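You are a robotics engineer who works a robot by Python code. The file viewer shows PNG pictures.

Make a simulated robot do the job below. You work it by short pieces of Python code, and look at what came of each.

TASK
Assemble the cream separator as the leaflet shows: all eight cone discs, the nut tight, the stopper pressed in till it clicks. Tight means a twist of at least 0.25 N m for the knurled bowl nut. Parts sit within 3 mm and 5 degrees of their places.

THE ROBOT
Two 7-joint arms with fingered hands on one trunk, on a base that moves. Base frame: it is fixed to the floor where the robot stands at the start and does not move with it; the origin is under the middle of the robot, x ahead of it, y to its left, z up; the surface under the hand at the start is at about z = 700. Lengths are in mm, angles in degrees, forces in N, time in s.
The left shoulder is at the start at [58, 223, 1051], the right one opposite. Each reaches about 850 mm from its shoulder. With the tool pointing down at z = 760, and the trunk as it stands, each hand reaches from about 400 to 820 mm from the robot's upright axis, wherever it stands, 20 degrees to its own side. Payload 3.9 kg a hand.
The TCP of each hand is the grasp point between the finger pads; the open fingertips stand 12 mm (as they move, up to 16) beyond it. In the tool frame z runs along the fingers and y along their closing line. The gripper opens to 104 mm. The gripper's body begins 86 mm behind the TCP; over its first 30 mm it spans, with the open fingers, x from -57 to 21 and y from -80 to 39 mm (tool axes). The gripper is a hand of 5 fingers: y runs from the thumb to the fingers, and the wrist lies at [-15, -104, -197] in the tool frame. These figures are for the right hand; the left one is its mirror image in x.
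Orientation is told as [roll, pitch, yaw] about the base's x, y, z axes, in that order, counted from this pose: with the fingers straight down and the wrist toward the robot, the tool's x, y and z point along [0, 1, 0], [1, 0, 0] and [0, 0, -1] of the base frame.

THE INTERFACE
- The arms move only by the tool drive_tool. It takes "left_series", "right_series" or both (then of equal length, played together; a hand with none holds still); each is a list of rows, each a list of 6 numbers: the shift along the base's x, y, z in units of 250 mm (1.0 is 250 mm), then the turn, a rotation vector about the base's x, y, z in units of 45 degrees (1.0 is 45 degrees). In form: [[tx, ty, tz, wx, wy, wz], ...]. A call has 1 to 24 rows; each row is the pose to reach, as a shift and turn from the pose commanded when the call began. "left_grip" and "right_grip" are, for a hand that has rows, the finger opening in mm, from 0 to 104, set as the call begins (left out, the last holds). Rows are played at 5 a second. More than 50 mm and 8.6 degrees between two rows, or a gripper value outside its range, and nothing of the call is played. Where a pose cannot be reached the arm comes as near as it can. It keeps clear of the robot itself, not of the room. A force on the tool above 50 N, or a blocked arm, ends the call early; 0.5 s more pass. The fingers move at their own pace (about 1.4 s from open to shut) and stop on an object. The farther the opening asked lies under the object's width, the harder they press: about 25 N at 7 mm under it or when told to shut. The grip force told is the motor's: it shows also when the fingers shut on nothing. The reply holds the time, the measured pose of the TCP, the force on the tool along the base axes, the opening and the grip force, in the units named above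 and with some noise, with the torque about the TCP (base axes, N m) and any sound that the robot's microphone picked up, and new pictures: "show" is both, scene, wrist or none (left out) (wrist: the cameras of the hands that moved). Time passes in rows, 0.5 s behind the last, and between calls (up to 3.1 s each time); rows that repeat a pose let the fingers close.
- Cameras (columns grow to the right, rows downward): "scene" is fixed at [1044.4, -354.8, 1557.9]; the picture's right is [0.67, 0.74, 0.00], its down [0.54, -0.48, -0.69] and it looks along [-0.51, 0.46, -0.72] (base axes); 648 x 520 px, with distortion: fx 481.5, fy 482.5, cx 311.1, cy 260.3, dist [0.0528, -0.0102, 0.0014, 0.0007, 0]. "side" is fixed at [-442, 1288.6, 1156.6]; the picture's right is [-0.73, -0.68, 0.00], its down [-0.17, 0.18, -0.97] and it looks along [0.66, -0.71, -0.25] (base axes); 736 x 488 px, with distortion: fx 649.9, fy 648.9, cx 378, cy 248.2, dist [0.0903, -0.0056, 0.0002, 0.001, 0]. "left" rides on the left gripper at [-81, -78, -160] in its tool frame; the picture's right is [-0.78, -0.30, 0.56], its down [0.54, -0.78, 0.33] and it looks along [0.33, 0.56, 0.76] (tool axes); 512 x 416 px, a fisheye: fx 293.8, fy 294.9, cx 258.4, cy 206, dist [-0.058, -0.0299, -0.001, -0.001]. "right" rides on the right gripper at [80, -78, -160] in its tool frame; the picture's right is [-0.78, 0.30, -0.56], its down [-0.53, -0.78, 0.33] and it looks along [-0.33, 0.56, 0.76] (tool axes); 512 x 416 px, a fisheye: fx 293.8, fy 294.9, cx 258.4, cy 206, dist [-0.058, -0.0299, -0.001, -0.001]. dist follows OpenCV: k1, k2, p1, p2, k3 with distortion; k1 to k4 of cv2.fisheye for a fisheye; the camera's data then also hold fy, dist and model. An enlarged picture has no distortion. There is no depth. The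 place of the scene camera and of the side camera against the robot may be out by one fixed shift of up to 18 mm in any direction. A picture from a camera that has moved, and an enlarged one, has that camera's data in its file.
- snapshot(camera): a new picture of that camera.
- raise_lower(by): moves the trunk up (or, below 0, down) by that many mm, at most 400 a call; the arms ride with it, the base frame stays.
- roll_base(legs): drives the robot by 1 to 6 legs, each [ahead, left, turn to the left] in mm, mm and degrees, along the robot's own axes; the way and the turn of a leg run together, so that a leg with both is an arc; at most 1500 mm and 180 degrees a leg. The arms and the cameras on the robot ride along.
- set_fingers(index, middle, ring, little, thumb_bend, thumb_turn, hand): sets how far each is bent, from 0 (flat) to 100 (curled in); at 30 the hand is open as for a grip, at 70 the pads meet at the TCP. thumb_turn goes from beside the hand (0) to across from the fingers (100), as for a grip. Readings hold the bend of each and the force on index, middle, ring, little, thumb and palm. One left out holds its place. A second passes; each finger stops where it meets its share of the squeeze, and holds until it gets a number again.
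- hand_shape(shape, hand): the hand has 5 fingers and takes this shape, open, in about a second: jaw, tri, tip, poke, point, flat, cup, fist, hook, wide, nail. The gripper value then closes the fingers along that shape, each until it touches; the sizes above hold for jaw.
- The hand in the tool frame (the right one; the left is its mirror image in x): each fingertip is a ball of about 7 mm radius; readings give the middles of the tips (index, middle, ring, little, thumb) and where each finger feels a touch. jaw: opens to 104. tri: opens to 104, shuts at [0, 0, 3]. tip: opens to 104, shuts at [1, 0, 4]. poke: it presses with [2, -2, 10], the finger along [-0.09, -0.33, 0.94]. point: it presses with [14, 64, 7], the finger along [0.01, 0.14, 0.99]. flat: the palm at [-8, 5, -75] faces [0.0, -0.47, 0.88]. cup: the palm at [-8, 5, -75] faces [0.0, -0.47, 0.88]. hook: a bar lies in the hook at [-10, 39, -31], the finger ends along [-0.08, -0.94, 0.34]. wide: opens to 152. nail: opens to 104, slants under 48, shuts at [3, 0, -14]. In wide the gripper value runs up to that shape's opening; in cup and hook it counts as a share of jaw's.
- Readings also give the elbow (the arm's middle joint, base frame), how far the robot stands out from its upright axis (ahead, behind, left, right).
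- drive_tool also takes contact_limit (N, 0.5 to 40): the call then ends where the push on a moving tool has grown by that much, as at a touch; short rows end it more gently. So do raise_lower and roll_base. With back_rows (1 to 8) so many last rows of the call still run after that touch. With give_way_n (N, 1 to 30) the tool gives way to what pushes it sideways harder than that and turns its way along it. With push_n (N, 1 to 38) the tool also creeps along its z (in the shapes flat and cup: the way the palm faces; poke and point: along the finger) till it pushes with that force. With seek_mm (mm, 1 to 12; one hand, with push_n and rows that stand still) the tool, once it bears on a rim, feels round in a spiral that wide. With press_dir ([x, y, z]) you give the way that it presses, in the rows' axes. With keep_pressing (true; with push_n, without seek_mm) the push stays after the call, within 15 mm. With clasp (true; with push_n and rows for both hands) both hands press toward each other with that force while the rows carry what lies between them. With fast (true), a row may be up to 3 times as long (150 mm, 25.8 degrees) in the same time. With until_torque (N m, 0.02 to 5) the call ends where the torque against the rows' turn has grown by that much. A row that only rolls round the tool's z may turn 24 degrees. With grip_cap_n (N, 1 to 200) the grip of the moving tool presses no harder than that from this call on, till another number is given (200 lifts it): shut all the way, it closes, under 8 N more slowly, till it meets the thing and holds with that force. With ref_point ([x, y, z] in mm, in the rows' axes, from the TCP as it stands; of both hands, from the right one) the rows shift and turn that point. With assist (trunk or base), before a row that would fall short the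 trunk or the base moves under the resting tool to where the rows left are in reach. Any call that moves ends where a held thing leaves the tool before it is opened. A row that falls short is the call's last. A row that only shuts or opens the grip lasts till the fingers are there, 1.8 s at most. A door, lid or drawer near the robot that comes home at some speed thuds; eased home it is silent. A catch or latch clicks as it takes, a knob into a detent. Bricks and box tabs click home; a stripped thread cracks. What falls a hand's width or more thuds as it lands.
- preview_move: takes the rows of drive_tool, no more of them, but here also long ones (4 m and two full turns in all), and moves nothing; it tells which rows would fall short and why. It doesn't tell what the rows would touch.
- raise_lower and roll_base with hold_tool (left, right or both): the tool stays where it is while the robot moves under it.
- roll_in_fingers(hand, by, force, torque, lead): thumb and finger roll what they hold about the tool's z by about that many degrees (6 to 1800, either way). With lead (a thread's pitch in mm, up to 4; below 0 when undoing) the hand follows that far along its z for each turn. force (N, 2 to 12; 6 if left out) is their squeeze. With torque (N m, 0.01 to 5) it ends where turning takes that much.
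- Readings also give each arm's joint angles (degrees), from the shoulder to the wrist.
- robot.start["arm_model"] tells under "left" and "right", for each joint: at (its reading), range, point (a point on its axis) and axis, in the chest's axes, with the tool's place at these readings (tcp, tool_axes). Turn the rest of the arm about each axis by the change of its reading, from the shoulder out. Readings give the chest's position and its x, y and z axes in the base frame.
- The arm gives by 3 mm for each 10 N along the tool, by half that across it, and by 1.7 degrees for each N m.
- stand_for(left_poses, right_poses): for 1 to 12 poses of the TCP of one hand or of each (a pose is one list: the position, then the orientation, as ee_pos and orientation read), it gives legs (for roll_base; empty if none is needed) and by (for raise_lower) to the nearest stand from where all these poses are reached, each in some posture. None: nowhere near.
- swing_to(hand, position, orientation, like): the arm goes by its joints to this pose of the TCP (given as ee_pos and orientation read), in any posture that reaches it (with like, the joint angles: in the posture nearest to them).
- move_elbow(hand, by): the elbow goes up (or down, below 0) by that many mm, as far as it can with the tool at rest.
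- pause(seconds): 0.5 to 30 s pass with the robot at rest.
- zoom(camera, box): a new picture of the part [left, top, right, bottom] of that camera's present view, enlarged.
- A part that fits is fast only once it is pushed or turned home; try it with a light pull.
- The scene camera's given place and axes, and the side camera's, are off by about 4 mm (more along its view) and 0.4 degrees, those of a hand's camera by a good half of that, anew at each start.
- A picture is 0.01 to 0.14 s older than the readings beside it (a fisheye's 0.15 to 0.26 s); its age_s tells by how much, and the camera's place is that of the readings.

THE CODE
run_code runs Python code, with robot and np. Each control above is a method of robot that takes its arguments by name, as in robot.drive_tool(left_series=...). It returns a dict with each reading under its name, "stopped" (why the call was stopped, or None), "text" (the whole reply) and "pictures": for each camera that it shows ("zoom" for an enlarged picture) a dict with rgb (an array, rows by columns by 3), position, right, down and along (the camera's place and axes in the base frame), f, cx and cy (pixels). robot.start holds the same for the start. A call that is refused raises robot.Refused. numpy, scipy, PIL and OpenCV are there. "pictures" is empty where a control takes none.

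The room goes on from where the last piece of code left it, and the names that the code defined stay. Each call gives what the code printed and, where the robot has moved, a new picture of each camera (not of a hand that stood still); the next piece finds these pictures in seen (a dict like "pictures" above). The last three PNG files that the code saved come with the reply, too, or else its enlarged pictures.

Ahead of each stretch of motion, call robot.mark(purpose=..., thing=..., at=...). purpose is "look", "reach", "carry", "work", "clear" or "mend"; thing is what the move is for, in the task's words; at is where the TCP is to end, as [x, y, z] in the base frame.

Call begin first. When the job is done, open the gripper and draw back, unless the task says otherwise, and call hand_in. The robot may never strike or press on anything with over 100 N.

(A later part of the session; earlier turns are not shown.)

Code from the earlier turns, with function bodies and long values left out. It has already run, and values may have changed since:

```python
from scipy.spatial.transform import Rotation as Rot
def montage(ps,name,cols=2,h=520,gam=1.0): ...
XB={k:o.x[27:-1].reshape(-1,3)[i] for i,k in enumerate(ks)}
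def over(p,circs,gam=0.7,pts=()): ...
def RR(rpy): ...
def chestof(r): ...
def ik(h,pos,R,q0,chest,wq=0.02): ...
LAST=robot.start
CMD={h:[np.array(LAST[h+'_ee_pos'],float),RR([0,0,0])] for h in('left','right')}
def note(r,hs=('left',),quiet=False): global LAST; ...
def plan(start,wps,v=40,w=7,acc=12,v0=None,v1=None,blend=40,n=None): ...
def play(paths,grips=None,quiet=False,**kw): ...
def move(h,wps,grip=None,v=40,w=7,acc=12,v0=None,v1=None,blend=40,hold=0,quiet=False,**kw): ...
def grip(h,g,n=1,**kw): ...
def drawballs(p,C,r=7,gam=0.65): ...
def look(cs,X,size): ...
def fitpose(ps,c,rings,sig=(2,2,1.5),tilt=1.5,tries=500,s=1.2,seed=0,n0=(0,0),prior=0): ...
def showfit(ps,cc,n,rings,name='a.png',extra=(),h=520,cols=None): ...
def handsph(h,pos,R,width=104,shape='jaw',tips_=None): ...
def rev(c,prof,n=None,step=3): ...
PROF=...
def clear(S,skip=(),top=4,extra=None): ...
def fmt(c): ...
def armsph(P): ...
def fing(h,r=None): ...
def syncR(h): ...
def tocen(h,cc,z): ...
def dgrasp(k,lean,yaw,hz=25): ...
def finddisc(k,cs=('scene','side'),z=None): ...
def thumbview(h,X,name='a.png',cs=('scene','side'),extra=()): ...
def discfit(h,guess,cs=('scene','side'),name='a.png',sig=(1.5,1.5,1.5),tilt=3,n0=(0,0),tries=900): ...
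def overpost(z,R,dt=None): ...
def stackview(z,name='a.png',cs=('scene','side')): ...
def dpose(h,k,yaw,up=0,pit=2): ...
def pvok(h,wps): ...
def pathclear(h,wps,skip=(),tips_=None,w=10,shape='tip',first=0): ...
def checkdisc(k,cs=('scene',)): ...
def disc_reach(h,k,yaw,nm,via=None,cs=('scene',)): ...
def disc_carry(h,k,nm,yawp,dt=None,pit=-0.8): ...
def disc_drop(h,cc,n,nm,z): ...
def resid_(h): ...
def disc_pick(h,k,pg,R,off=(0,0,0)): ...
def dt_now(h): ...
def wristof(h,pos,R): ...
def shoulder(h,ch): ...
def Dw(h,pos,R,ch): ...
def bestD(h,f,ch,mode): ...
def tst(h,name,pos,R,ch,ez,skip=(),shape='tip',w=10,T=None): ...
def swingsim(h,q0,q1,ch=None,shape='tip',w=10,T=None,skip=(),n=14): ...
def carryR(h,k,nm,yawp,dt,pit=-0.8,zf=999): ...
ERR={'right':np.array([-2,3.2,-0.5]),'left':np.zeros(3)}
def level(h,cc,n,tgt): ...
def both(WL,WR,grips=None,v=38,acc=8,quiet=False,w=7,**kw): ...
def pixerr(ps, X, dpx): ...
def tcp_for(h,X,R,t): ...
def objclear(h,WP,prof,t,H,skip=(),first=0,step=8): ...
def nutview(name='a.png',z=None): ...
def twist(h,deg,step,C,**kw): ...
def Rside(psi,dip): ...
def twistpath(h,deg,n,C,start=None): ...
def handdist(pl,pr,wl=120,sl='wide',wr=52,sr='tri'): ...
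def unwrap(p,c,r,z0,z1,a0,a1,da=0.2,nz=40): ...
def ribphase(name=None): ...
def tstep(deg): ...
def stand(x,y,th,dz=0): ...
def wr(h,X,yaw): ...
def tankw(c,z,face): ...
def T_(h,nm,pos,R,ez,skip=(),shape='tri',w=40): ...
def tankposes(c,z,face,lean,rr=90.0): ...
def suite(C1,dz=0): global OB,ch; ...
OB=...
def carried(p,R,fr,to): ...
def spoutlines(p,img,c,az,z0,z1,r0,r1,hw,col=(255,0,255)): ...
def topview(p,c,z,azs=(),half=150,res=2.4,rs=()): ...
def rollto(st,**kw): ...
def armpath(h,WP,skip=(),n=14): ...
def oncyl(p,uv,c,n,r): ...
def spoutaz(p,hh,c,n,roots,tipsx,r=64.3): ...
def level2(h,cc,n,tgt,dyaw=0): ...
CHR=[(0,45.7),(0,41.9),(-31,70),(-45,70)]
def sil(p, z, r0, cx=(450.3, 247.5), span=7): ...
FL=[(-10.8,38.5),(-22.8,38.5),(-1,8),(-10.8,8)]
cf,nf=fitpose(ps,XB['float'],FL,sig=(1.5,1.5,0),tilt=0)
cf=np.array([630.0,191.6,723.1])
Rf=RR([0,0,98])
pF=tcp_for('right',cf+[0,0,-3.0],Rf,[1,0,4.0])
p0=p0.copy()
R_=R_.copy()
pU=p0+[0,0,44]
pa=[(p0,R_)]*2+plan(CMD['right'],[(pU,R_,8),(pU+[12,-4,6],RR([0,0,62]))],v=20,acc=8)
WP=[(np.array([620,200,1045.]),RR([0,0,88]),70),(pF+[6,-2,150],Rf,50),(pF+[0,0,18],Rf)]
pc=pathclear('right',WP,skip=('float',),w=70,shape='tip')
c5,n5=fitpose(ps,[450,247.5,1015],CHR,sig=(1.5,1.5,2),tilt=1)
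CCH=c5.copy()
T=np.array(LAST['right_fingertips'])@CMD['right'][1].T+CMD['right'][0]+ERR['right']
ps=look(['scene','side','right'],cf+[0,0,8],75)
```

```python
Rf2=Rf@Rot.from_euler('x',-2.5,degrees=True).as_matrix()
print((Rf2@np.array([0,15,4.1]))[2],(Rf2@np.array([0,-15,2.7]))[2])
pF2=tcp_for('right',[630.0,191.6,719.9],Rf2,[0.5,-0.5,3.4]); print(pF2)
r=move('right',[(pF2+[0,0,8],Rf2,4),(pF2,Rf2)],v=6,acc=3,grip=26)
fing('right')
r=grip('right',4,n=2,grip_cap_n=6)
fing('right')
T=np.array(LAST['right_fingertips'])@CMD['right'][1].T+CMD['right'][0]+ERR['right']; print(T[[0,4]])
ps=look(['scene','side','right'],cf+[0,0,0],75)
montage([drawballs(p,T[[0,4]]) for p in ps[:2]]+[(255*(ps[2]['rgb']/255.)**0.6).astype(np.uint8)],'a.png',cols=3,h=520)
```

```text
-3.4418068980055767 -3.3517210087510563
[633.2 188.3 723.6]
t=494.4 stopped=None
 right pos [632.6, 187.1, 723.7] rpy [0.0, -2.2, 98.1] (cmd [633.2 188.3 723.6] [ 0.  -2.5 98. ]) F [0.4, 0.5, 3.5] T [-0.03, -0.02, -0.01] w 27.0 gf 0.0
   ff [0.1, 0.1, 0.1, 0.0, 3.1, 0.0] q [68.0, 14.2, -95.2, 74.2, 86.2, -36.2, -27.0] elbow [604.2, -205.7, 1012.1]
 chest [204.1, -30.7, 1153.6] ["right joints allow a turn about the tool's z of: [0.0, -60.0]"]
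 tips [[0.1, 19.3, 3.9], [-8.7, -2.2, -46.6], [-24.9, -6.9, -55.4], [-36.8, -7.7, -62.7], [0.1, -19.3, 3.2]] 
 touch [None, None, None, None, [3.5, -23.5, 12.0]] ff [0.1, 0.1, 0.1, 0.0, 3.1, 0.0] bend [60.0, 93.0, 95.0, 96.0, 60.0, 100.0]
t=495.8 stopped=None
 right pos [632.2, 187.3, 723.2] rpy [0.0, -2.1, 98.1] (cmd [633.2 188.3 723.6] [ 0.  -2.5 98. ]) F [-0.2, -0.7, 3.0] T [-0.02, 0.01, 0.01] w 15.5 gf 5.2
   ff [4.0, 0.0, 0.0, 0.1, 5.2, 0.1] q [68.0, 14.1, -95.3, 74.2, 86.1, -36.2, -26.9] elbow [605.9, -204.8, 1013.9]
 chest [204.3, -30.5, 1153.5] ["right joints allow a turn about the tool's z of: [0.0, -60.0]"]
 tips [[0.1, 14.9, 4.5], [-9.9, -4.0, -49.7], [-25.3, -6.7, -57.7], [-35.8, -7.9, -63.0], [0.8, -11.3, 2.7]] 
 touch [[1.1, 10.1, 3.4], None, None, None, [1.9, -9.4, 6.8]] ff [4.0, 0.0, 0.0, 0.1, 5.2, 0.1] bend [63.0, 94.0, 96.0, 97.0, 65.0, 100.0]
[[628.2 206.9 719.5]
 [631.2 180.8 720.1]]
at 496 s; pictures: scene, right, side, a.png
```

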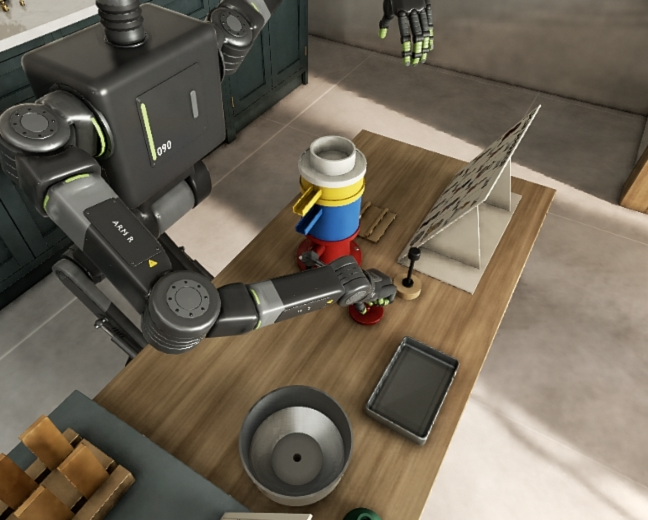

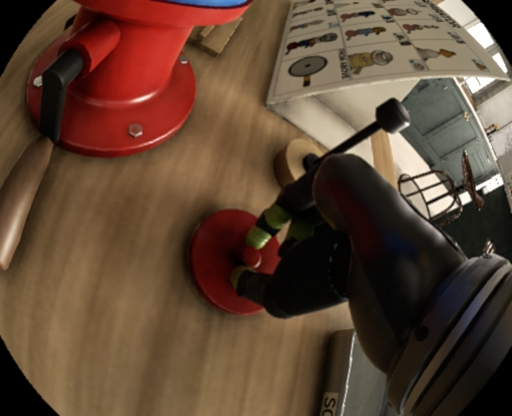

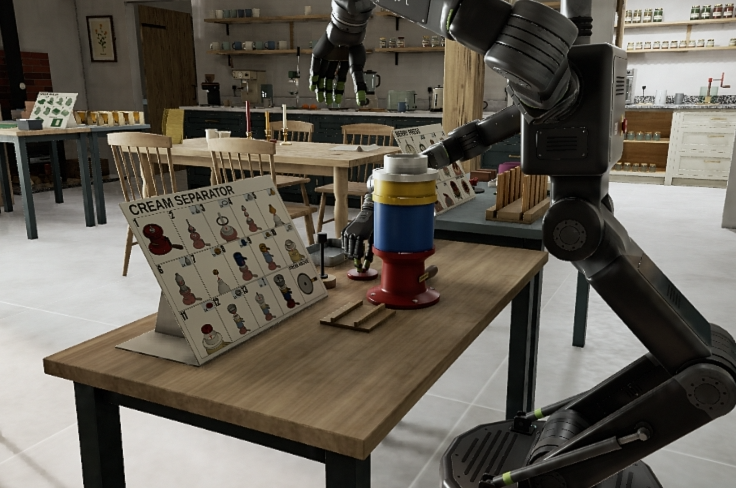

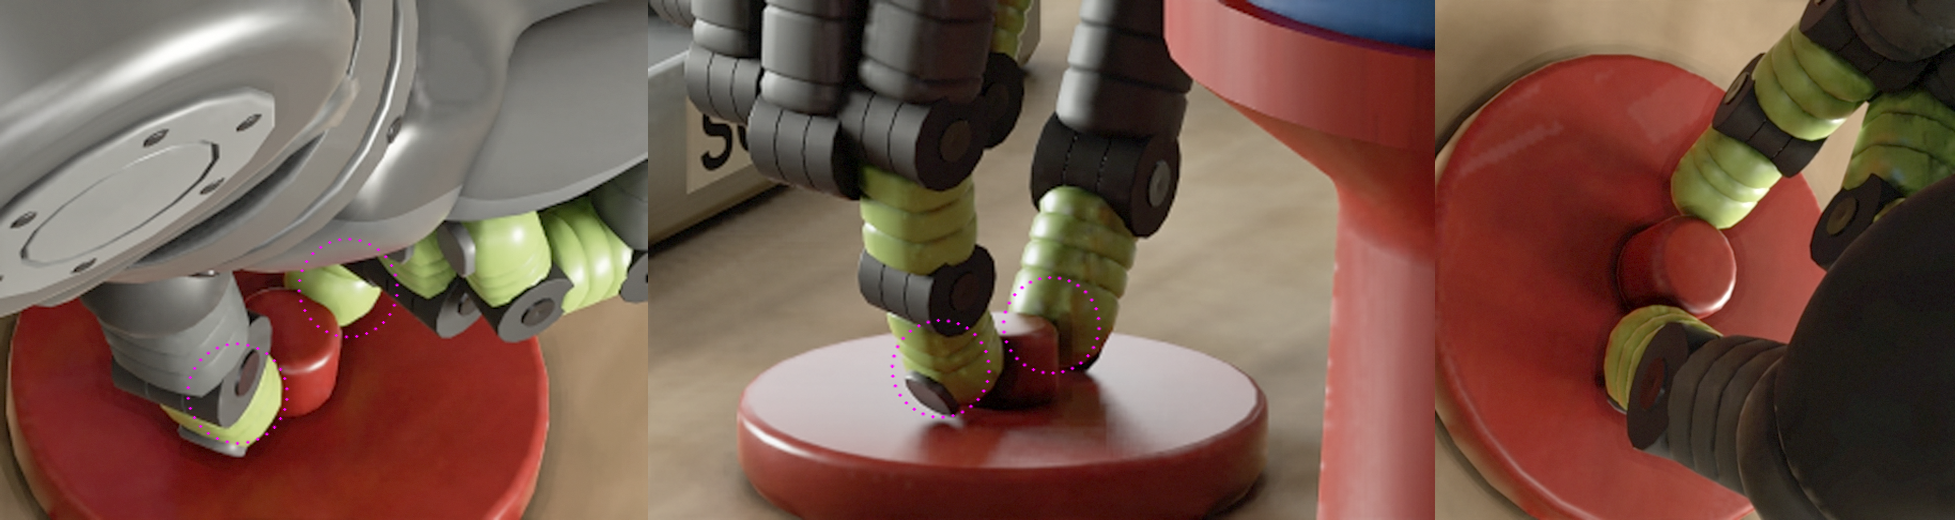

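```python
p0=CMD['right'][0].copy()
robot.mark(purpose='carry',thing='red float',at=[452,245,1005])
r=move('right',[(p0+[0,0,30],Rf2)],v=10,acc=3)
fing('right'); OB.pop('float',None)
g=cf+[0,0,30]
ps=look(['scene','side','right'],g+[0,0,-10],100)
c1,n1=fitpose(ps[:2],g,FL[:2],sig=(2,2,1.5),tilt=3)
showfit(ps,c1,n1,FL)
```

```text
t=497.3 stopped=None
 right pos [633.0, 188.4, 754.2] rpy [0.0, -2.3, 98.0] (cmd [633.2 188.3 753.6] [ 0.  -2.5 98. ]) F [0.3, 0.6, 0.0] T [-0.01, 0.01, -0.02] w 14.1 gf 6.1
   ff [4.7, 0.0, 0.0, 0.1, 4.8, 0.1] q [71.7, 15.5, -95.8, 78.5, 86.1, -37.6, -22.8] elbow [616.3, -209.6, 1031.8]
 chest [203.9, -29.9, 1152.2] ["right joints allow a turn about the tool's z of: [0.0, -70.0]"]
 tips [[0.0, 13.8, 4.1], [-8.9, -1.7, -58.0], [-25.6, -5.7, -64.8], [-37.6, -5.6, -70.0], [-0.4, -12.4, 1.8]] 
 touch [[0.8, 8.8, 3.9], None, None, None, [0.1, -6.7, 3.0]] ff [4.7, 0.0, 0.0, 0.1, 4.8, 0.1] bend [64.0, 100.0, 100.0, 100.0, 66.0, 100.0]
fit [628.42, 193.86, 752.9] tilt [0.92, -0.36] score 2.53
at 497 s; pictures: scene, right, side, a.png
```

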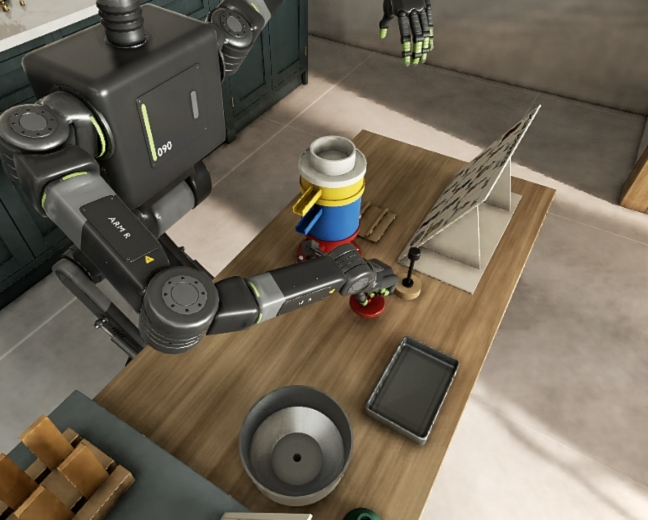

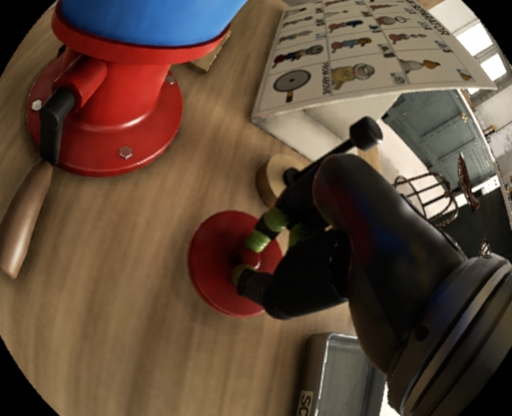

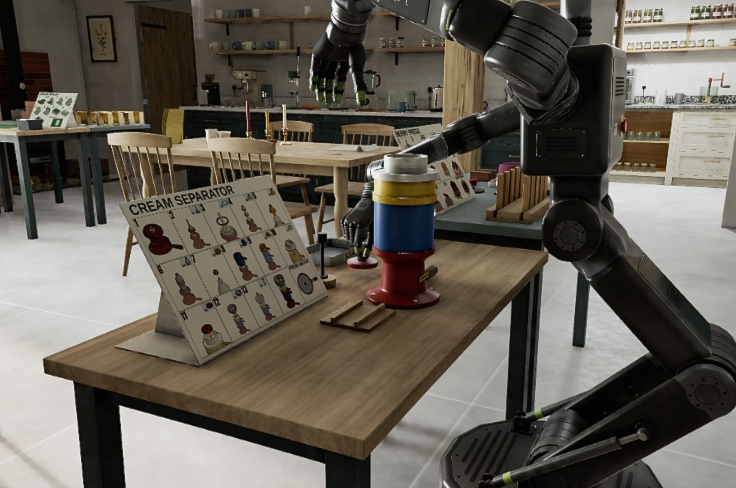

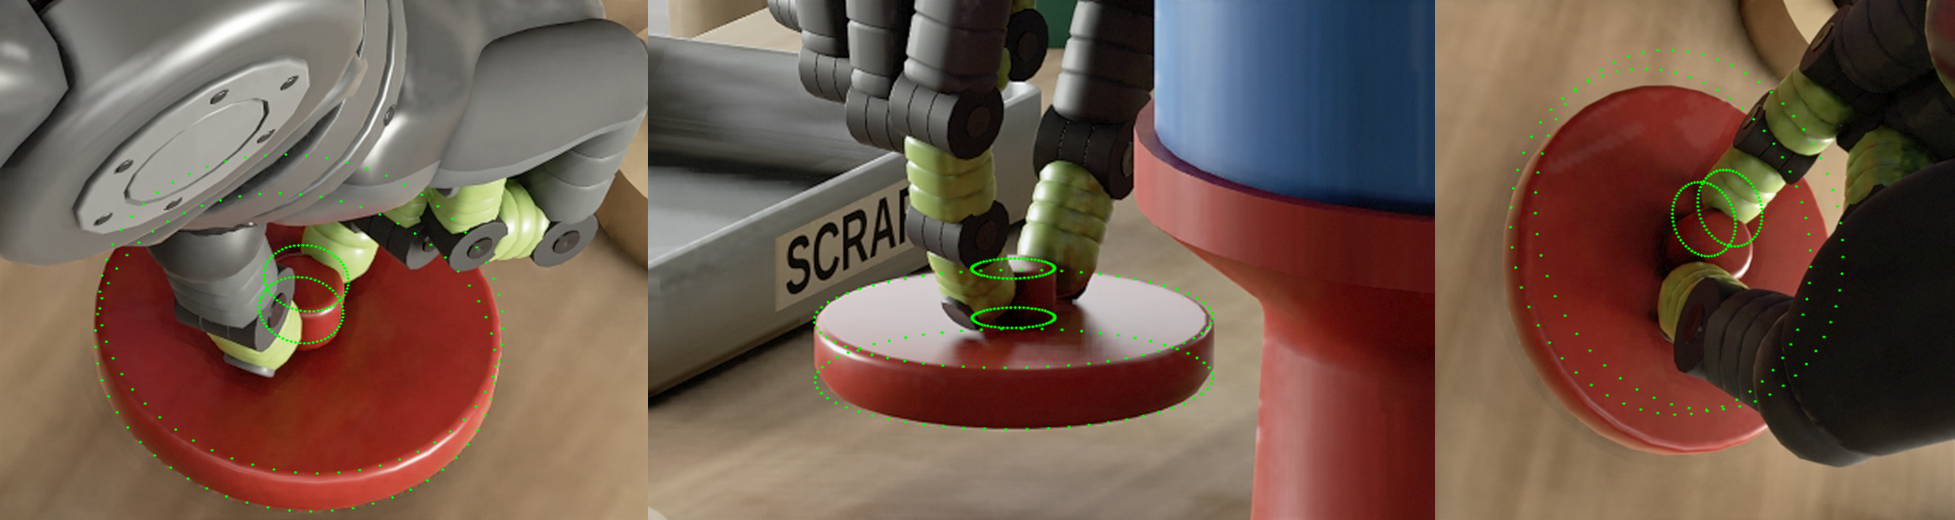

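```python
c1b=np.array([629.6,192.6,752.8])
tF=Rf2.T@(c1b-CMD['right'][0]-ERR['right']); print(tF)
def Rt(y): return RR([0,0,y])@Rot.from_euler('x',-2.5,degrees=True).as_matrix()
pH=tcp_for('right',[450.1+1,246.9+1,1049],Rt(66),tF)
p0=CMD['right'][0].copy()
WP=[(p0+[2,-2,150],Rt(98),50),(np.array([612,200,1050.]),Rt(88),70),(pH+[22,-8,6],Rt(69),18),(pH,Rt(66))]
oc=objclear('right',WP,PROF['float_'],tF,22.7,first=1,step=5); pc=pathclear('right',WP,w=16,shape='tip'); ok=pvok('right',WP); print(oc,pc,ok)
if ok and oc[0]>8 and pc[0]>12:
    r=move('right',WP,v=30,acc=5,hold=1)
    fing('right')
    ps=look(['scene','side'],[450,247,1025],130)
    FL2=[(-11.4,38.3),(-22.2,38.3)]
    c2,n2=fitpose(ps,[450.3,247,1049],FL2,sig=(2,2,2),tilt=2)
    showfit(ps,c2,n2,FL,cols=2,h=700)
```

```text
[0.8 0.7 0.5]
(11.0, 'stack', 37, array([ 454.,  244., 1049.])) (29.6, 'stack', 27) True
t=501.9 stopped=None
 right pos [452.8, 242.7, 1049.2] rpy [-0.1, -2.5, 66.4] (cmd [ 454.3  243.3 1049.8] [ 0.  -2.5 66. ]) F [0.1, -0.2, -0.1] T [-0.01, -0.03, -0.05] w 14.1 gf 6.1
   ff [4.3, 0.1, 0.0, 0.1, 4.4, 0.0] q [112.4, -0.9, -87.7, 110.6, 71.6, -68.8, 71.0] elbow [596.7, -118.4, 1262.4]
 chest [202.3, -30.4, 1154.2] ["right joints allow a turn about the tool's z of: [60.0, -140.0]"]
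 tips [[0.0, 13.8, 4.1], [-8.9, -1.7, -58.0], [-25.5, -3.7, -64.7], [-37.4, -5.7, -71.2], [1.0, -12.8, 2.1]] 
 touch [[1.3, 9.1, 4.1], None, None, None, [-0.5, -5.3, 3.7]] ff [4.3, 0.1, 0.0, 0.1, 4.4, 0.0] bend [64.0, 100.0, 100.0, 100.0, 66.0, 100.0]
fit [450.49, 246.21, 1047.02] tilt [-1.04, -0.42] score 3.05
at 502 s; pictures: scene, right, side, a.png
```

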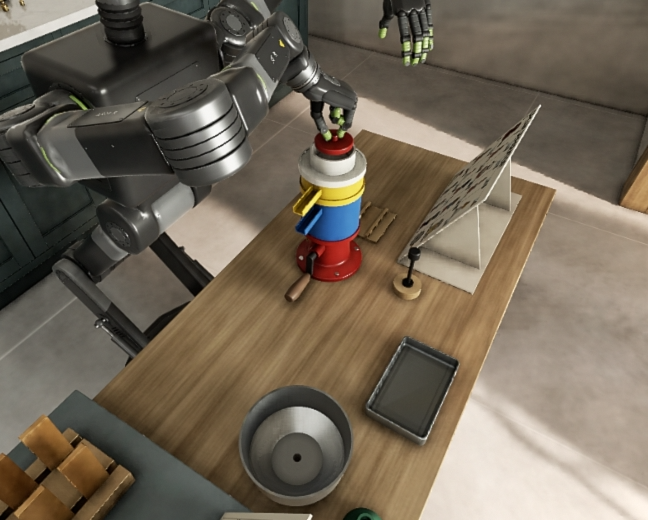

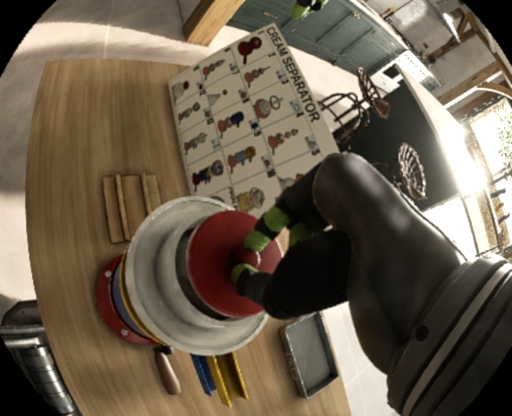

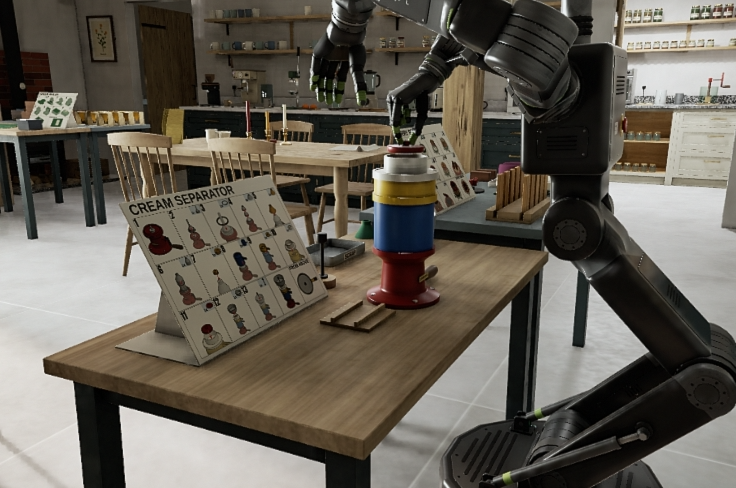

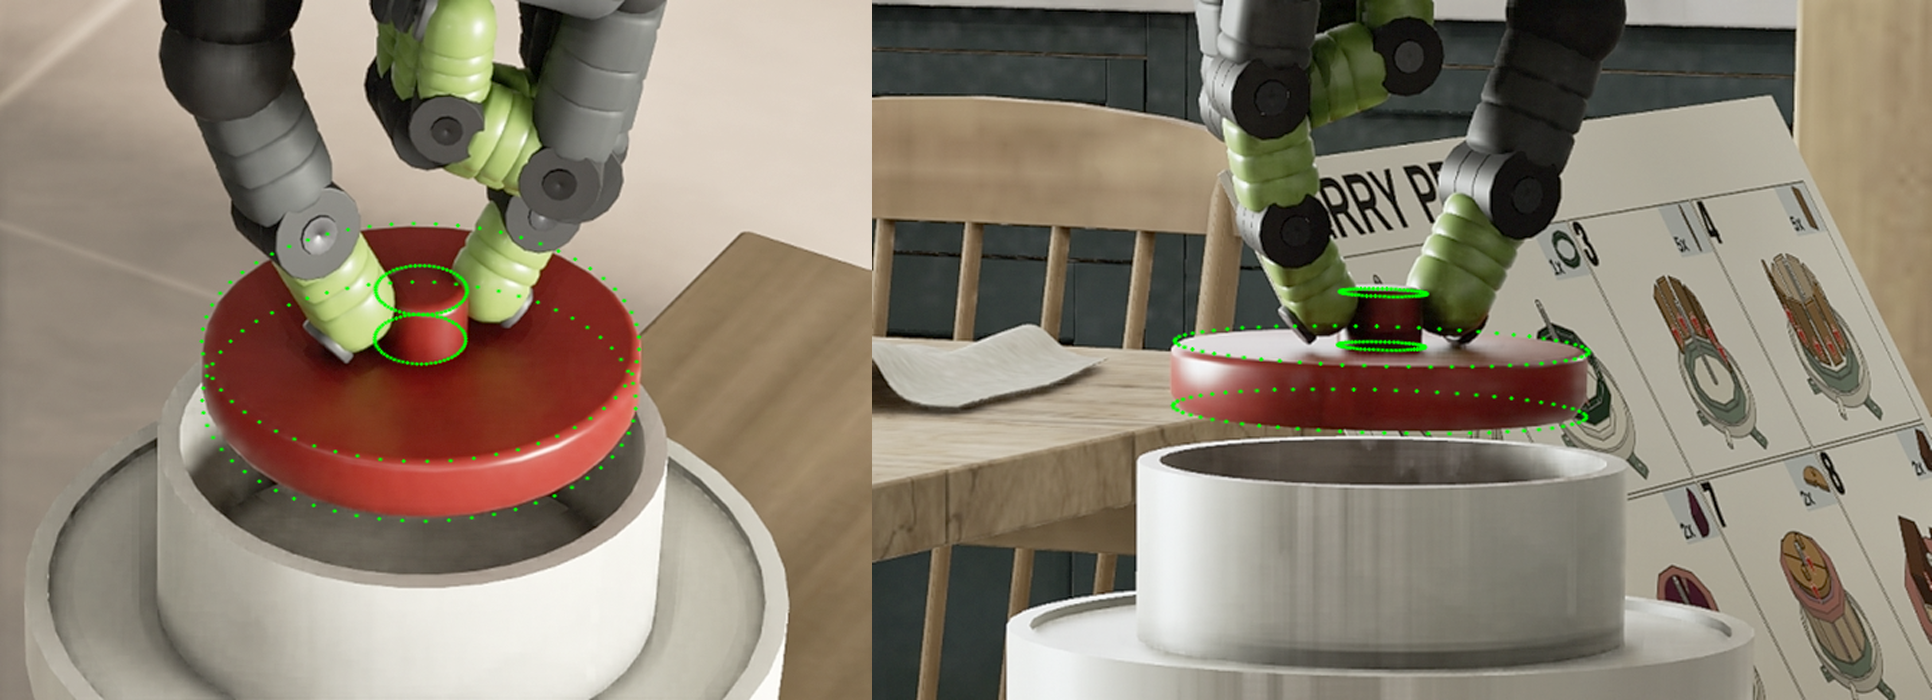

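```python
pB,RB=level2('right',c2,n2,[450.2,247.0,1004.7])
robot.mark(purpose='carry',thing='red float',at=pB.tolist())
rows=plan(CMD['right'],[(pB+[0,0,34],RB,3),(pB+[0,0,5],RB)],v=5,acc=2,v0=3,v1=2.5)+[(pB+[0,0,z],RB) for z in (3,1.5,0,-1.2,-2.4,-3.6)]
r=play({'right':rows},contact_limit=2.5)
fing('right')
ps=look(['scene','right'],[450,247,1003],120)
cgs=np.array([450.2,247.0,1004.7])
montage([over(ps[0],[(cgs+[0,0,dz],r_,np.array([0,0,1.])) for dz,r_ in FL]),(255*(ps[1]['rgb']/255.)**0.7).astype(np.uint8)],'a.png',cols=2,h=750)
```

```text
t=505.3 stopped=stopped in row 14 (right hand): the force on the tool changed by as much as was asked; the commanded pose now lies on the row's line, as far along as the tool got
 right pos [454.0, 244.9, 1006.0] rpy [0.6, -1.5, 66.4] (cmd [ 454.   244.9 1006. ] [ 0.6 -1.5 66.4]) F [-0.6, 0.4, -0.1] T [-0.01, -0.02, -0.03] w 14.1 gf 6.0
   ff [4.5, 0.0, 0.0, 0.0, 4.6, 0.0] q [108.4, -1.6, -92.0, 111.2, 66.5, -66.6, 73.3] elbow [599.7, -109.5, 1238.9]
 chest [203.7, -29.6, 1154.8] ["right joints allow a turn about the tool's z of: [60.0, -140.0]", "stopped in row 14 (right hand): the force on the tool changed by as much as was asked; the commanded pose now lies on the row's line, as far along as the tool got"]
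 tips [[0.0, 13.8, 4.1], [-8.9, -1.7, -58.0], [-25.5, -3.7, -64.7], [-37.4, -5.7, -71.2], [0.6, -12.3, 2.5]] 
 touch [[0.6, 8.8, 4.3], None, None, None, [0.1, -6.3, 3.1]] ff [4.5, 0.0, 0.0, 0.0, 4.6, 0.0] bend [64.0, 100.0, 100.0, 100.0, 66.0, 100.0]
at 505 s; pictures: scene, right, side, a.png
```

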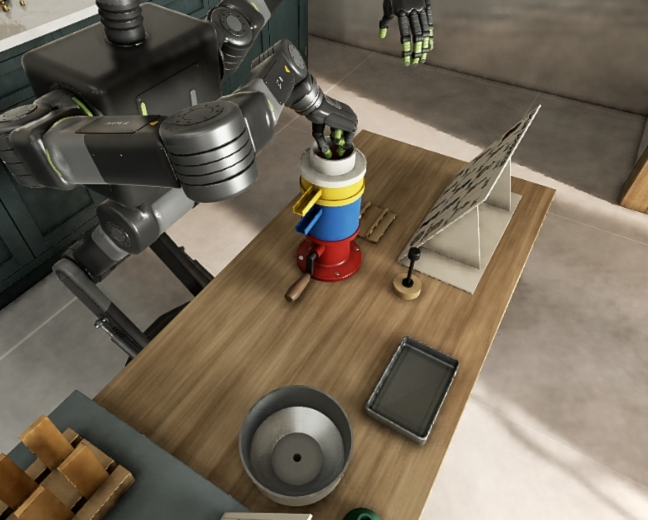

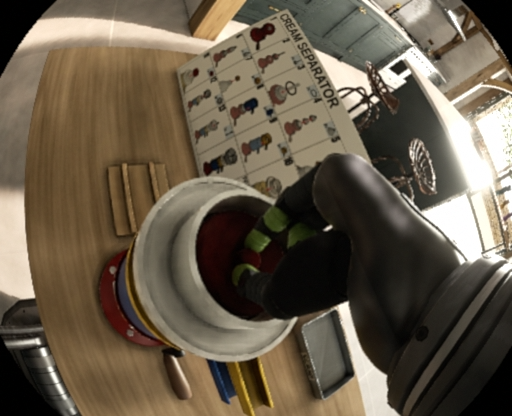

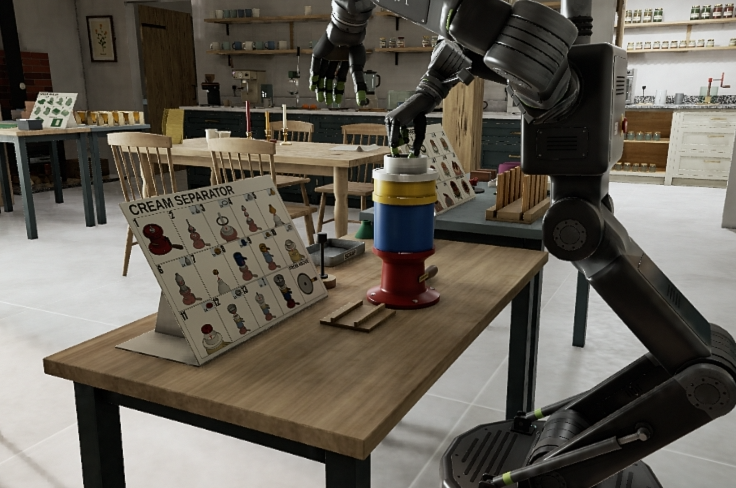

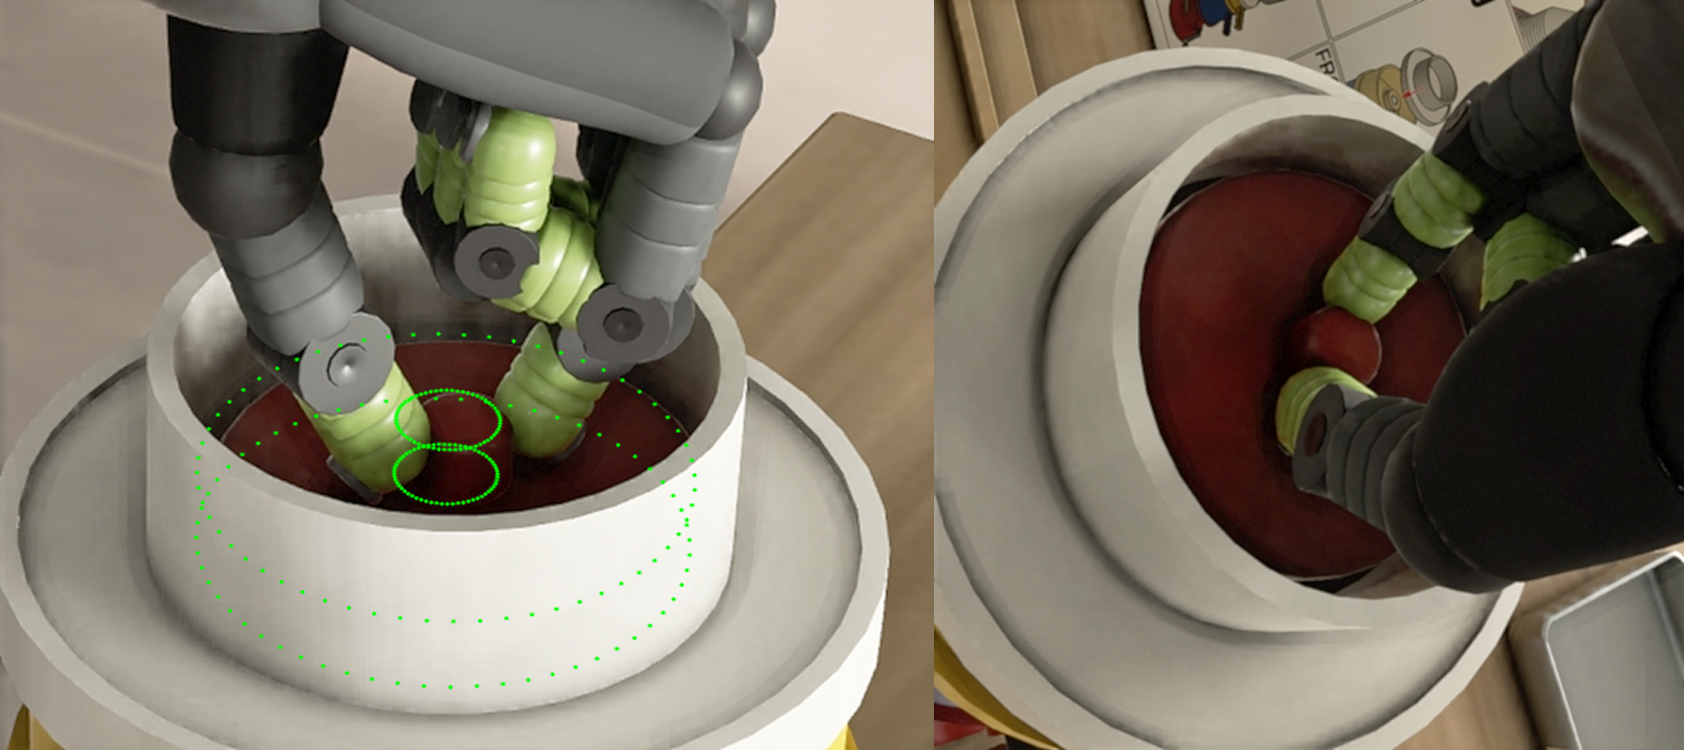

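```python
pz=look(['scene'],[450,247,1000],70)[0]
def ov(c,extra=[]):
    q=dict(pz); q['rgb']=(255*(pz['rgb']/255.)**0.5).astype(np.uint8)
    return over(q,[(np.array(c)+[0,0,dz],r_,np.array([0,0,1.])) for dz,r_ in [(-11.3,37.9),(-0.6,7.3),(-10.7,7.8)]]+[(CCH,41.9,np.array([0,0,1.]))])
montage([ov([451.5,248.4,1004.0])],'a.png',cols=1,h=1000)
print(pB, CMD['right'][0])
```

```text
[ 454.1  244.1 1007.5] [ 454.   244.9 1006. ]
at 505 s; pictures: a.png
```

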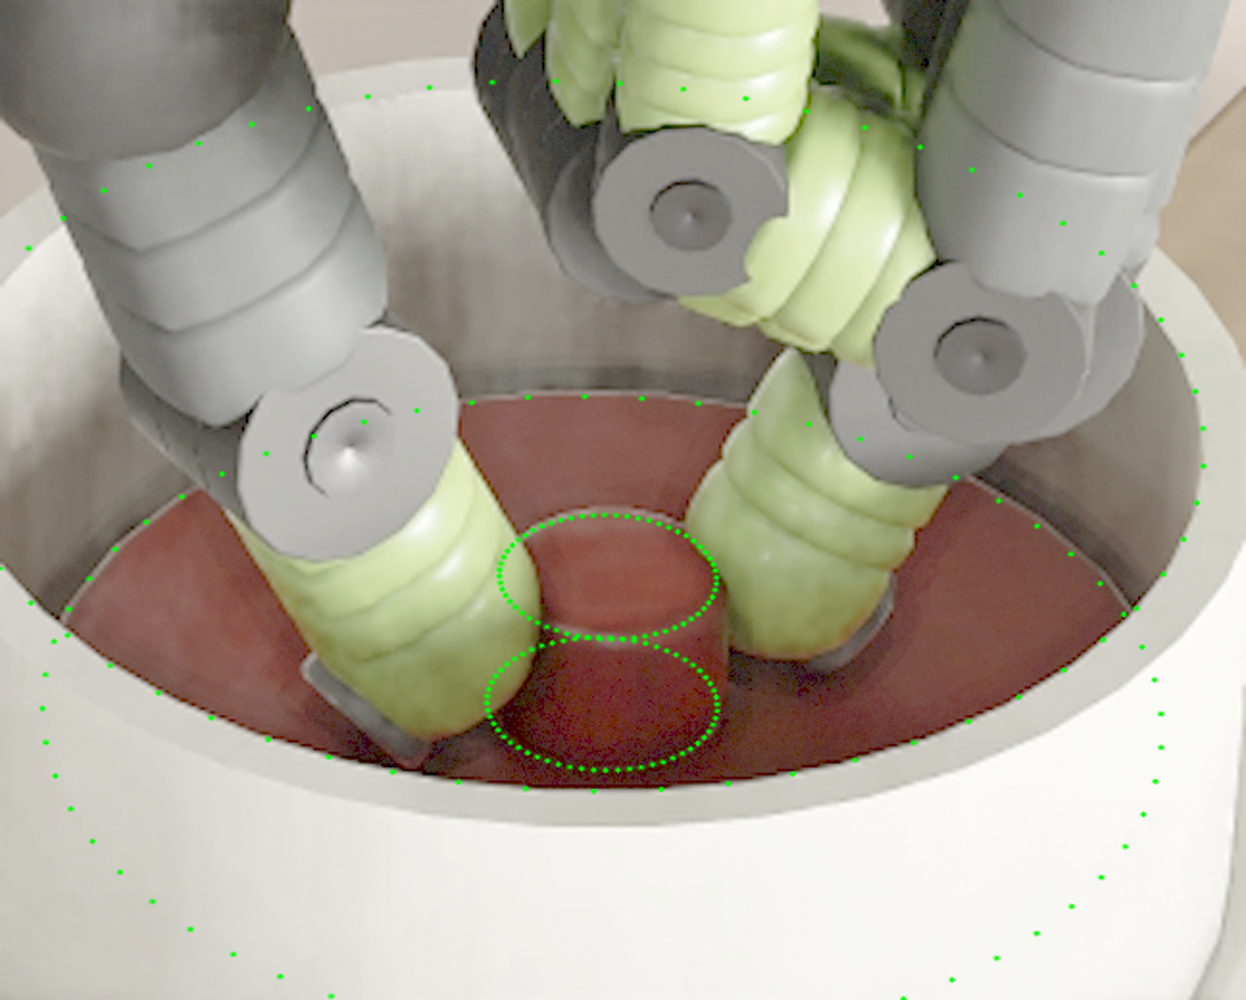

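```python
p0,R_=CMD['right']; p0=p0.copy(); R_=R_.copy()
d=np.array([-1.6,-1.7,0.])
r=play({'right':[(p0+d*0.5,R_),(p0+d,R_)]})
pz=look(['scene'],[450,247,1000],70)[0]
montage([ov([450.1,246.9,1004.0])],'a.png',cols=1,h=900)
```

```text
t=506.1 stopped=None
 right pos [452.0, 241.7, 1006.7] rpy [0.7, -1.6, 66.3] (cmd [ 452.4  243.2 1006. ] [ 0.6 -1.5 66.4]) F [0.3, 0.7, 1.3] T [0.0, 0.0, 0.02] w 14.1 gf 6.1
   ff [5.2, 0.0, 0.0, 0.0, 5.2, 0.1] q [108.4, -1.3, -92.0, 111.9, 66.3, -66.7, 73.7] elbow [605.6, -111.2, 1236.8]
 chest [203.6, -29.7, 1154.9] ["right joints allow a turn about the tool's z of: [60.0, -140.0]"]
at 506 s; pictures: scene, side, a.png
```

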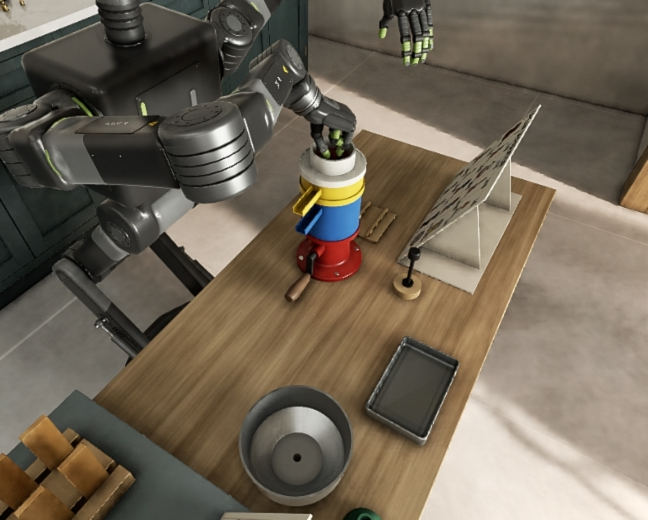

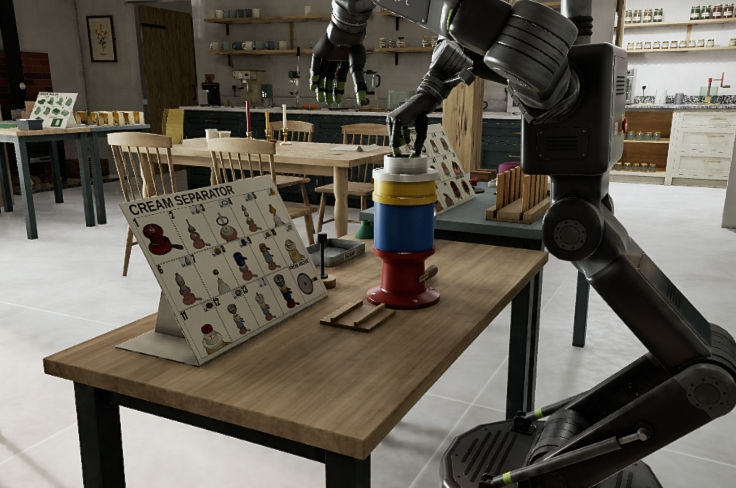

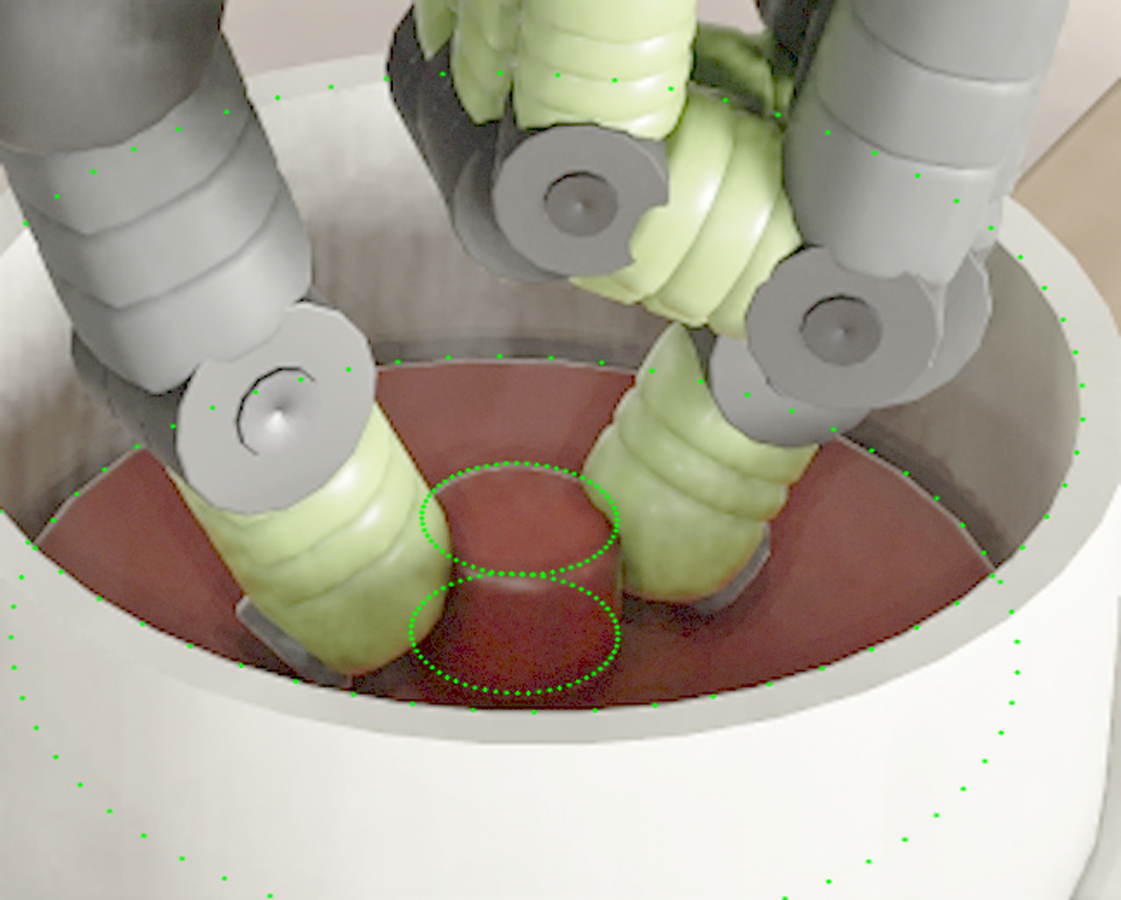

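```python
ps=look(['scene','side'],XB['tank']+[0,0,-30],230)
TK=[(0,92.2),(0,89)]
ct,nt=fitpose(ps[:1],XB['tank'],TK,sig=(1.5,1.5,0),tilt=0)
showfit(ps,ct,nt,TK+[(-94.3,50),(-84.3,50),(-61.3,86)],cols=2,h=600)
print(robot.start['arm_model']['left'])
```

```text
fit [772.46, -133.24, 794.63] tilt [0.0, 0.0] score 3.43
{'at': [27.63, 91.71, 29.23, 104.41, 94.11, -99.54, 15.4], 'range': [[-66.0, 170.0], [-23.0, 147.0], [-147.0, 147.0], [2.0, 144.0], [-164.0, 164.0], [-115.0, 115.0], [-172.0, 172.0]], 'point': [[38.7, 150.9, 0.9], [38.7, 220.5, 1.0], [37.3, 318.7, 3.9], [44.9, 547.6, 27.2], [98.9, 541.2, 109.8], [208.4, 486.8, 275.1], [248.3, 487.0, 237.4]], 'axis': [[0.0004, -1.0, -0.0024], [0.8855, -0.0008, 0.4646], [0.0143, -0.9995, -0.0289], [0.8377, 0.0278, -0.5454], [-0.5323, 0.2646, -0.8041], [-0.1817, -0.9635, -0.1968], [-0.7271, -0.0031, 0.6865]], 'slides': [False, False, False, False, False, False, False], 'tcp': [344.4, 472.6, 98.1], 'tool_axes': [[-0.0006, 1.0, 0.0039], [0.9859, -0.0001, 0.1676], [0.1676, 0.0039, -0.9859]]}
at 506 s; pictures: a.png
```

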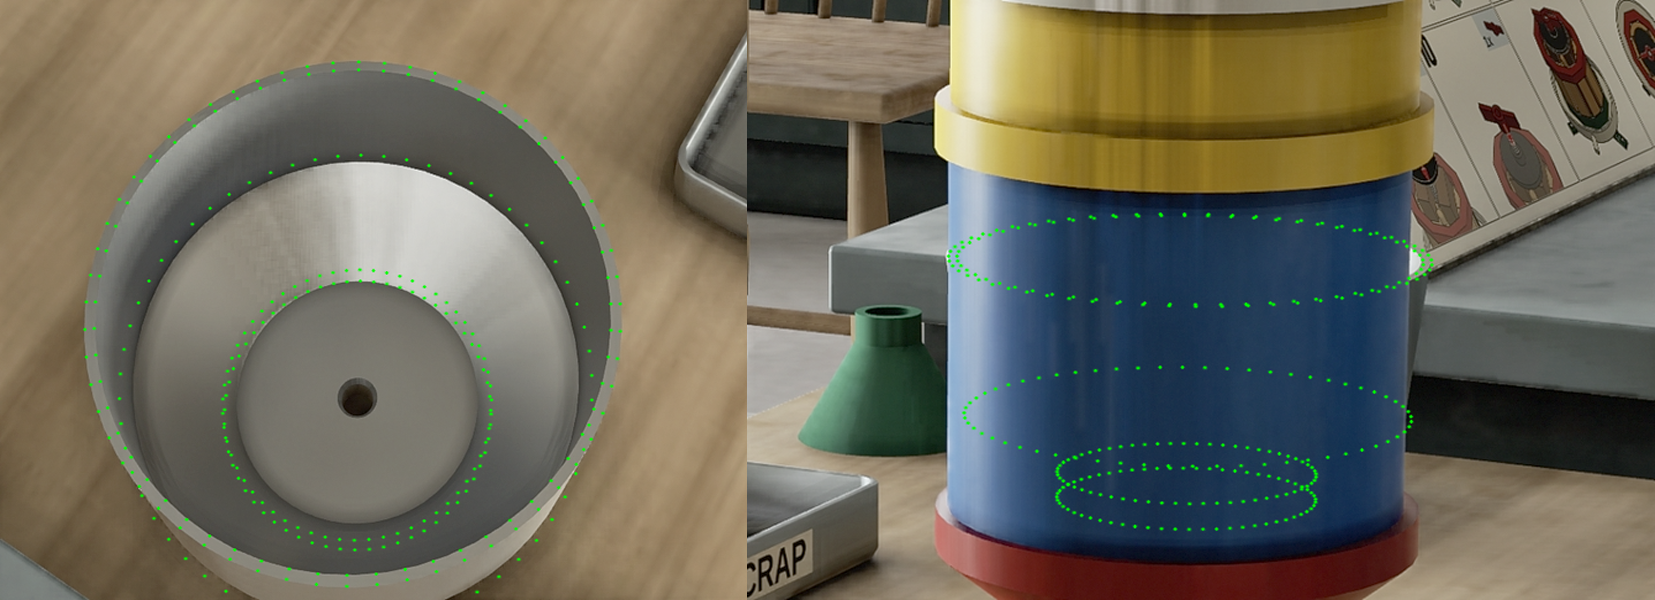

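```python
ct=np.array([772.45,-133.2,794.6])
def simarm(h,start,q,WP,ch,n=16,skip=()):
    out=[]; q=np.array(q,float)
    for p,R in plan(start,WP,n=n):
        q,e,er,P=ik(h,p,R,q,ch); c=clear(armsph(P),skip,1)[0]; out.append((q.copy(),P,c[0],c[1],e))
    return out
ch=chestof(LAST)
for dz in (0,110):
  chz=(ch[0]+[0,0,dz],ch[1])
  for face,lean in ((30,20),(30,0),(45,20),(60,20),(45,0),(15,20)):
    (pl,Rl),(pr,Rr)=tankposes(ct,782,face,lean)
    WL=[(np.array([560,250,1150.+dz/2]),RR([0,0,(face-90-24.7)/2]),100),(pl+[-10,10,130],Rl,60),(pl,Rl)]
    o=simarm('left',[CMD['left'][0]+[0,0,dz],CMD['left'][1]],LAST['left_joint angles'],WL,chz)
    WR=[(np.array([640,20,1080.]),RR([0,0,(face+90+66)/2]),100),(pr+[0,0,110],Rr,60),(pr,Rr)]
    o2=simarm('right',[CMD['right'][0]+[0,0,60+dz],CMD['right'][1]],LAST['right_joint angles'],WR,chz)
    print(dz,face,lean,'L',o[-1][0].round().astype(int).tolist(),o[-1][1][3].round(),'min %s %.0f'%min([(x[2],x[3]) for x in o],key=lambda t:t[1]),'e%.1f'%o[-1][4],'| R',o2[-1][0].round().astype(int).tolist(),o2[-1][1][3].round(),'min %s %.0f'%min([(x[2],x[3]) for x in o2],key=lambda t:t[1]),'e%.1f'%o2[-1][4])
```

```text
0 30 20 L [-66, 147, 49, 119, 21, -12, 58] [ 381.  431. 1242.] min stack 23 e232.1 | R [62, 56, -73, 65, 122, -66, -117] [ 551. -432. 1057.] min rack 68 e0.0
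0 30 0 L [-66, 147, 49, 116, 64, -6, 28] [ 381.  431. 1242.] min stack 30 e232.4 | R [70, 42, -77, 42, 116, -87, -109] [ 597. -357. 1057.] min rack 74 e0.0
0 45 20 L [-66, 147, 50, 122, 22, -20, 69] [ 381.  431. 1242.] min stack 23 e236.7 | R [66, 45, -70, 45, 118, -83, -133] [ 586. -373. 1047.] min rack 61 e0.0
0 60 20 L [-66, 147, 51, 125, 25, -26, 78] [ 381.  431. 1242.] min stack 27 e248.1 | R [74, 25, -72, 10, 111, -99, -158] [ 621. -263. 1058.] min rack 102 e1.3
0 45 0 L [-66, 147, 49, 119, 35, -12, 70] [ 381.  431. 1242.] min stack 24 e232.9 | R [76, 23, -88, 9, 119, -99, -134] [ 624. -251. 1064.] min rack 123 e3.0
0 15 20 L [61, -2, -74, 66, 58, -49, -37] [449. 247. 982.] min stack -71 e0.0 | R [62, 66, -80, 80, 122, -48, -102] [ 522. -471. 1078.] min rack 63 e0.0
110 30 20 L [-66, 147, 40, 119, -7, -11, 83] [ 380.  433. 1349.] min stack 93 e300.7 | R [56, 45, -77, 44, 129, -63, -134] [ 563. -381. 1118.] min rack 103 e0.0
110 30 0 L [-66, 147, 40, 117, 3, -4, 86] [ 380.  433. 1350.] min stack 95 e300.7 | R [64, 25, -83, 8, 123, -84, -130] [ 601. -266. 1118.] min rack 154 e6.3
110 45 20 L [51, -8, -88, 62, 17, -47, 20] [ 421.  202. 1047.] min stack -40 e0.0 | R [63, 26, -76, 8, 124, -83, -156] [ 597. -274. 1114.] min rack 141 e3.9
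110 60 20 L [50, -14, -91, 59, 9, -58, 39] [ 421.  166. 1048.] min stack -23 e0.0 | R [64, 23, -70, 8, 111, -86, -164] [ 603. -254. 1120.] min rack 165 e21.8
110 45 0 L [51, -7, -77, 55, 47, -42, -2] [ 423.  208. 1049.] min stack -38 e0.0 | R [66, 22, -86, 7, 118, -86, -140] [ 606. -247. 1125.] min tank 172 e22.7
110 15 20 L [-66, 147, 40, 116, -29, -5, 94] [ 380.  433. 1349.] min stack 94 e303.8 | R [53, 55, -82, 64, 131, -43, -119] [ 535. -433. 1136.] min rack 84 e0.0
at 506 s; pictures: none, as the robot has not moved
```

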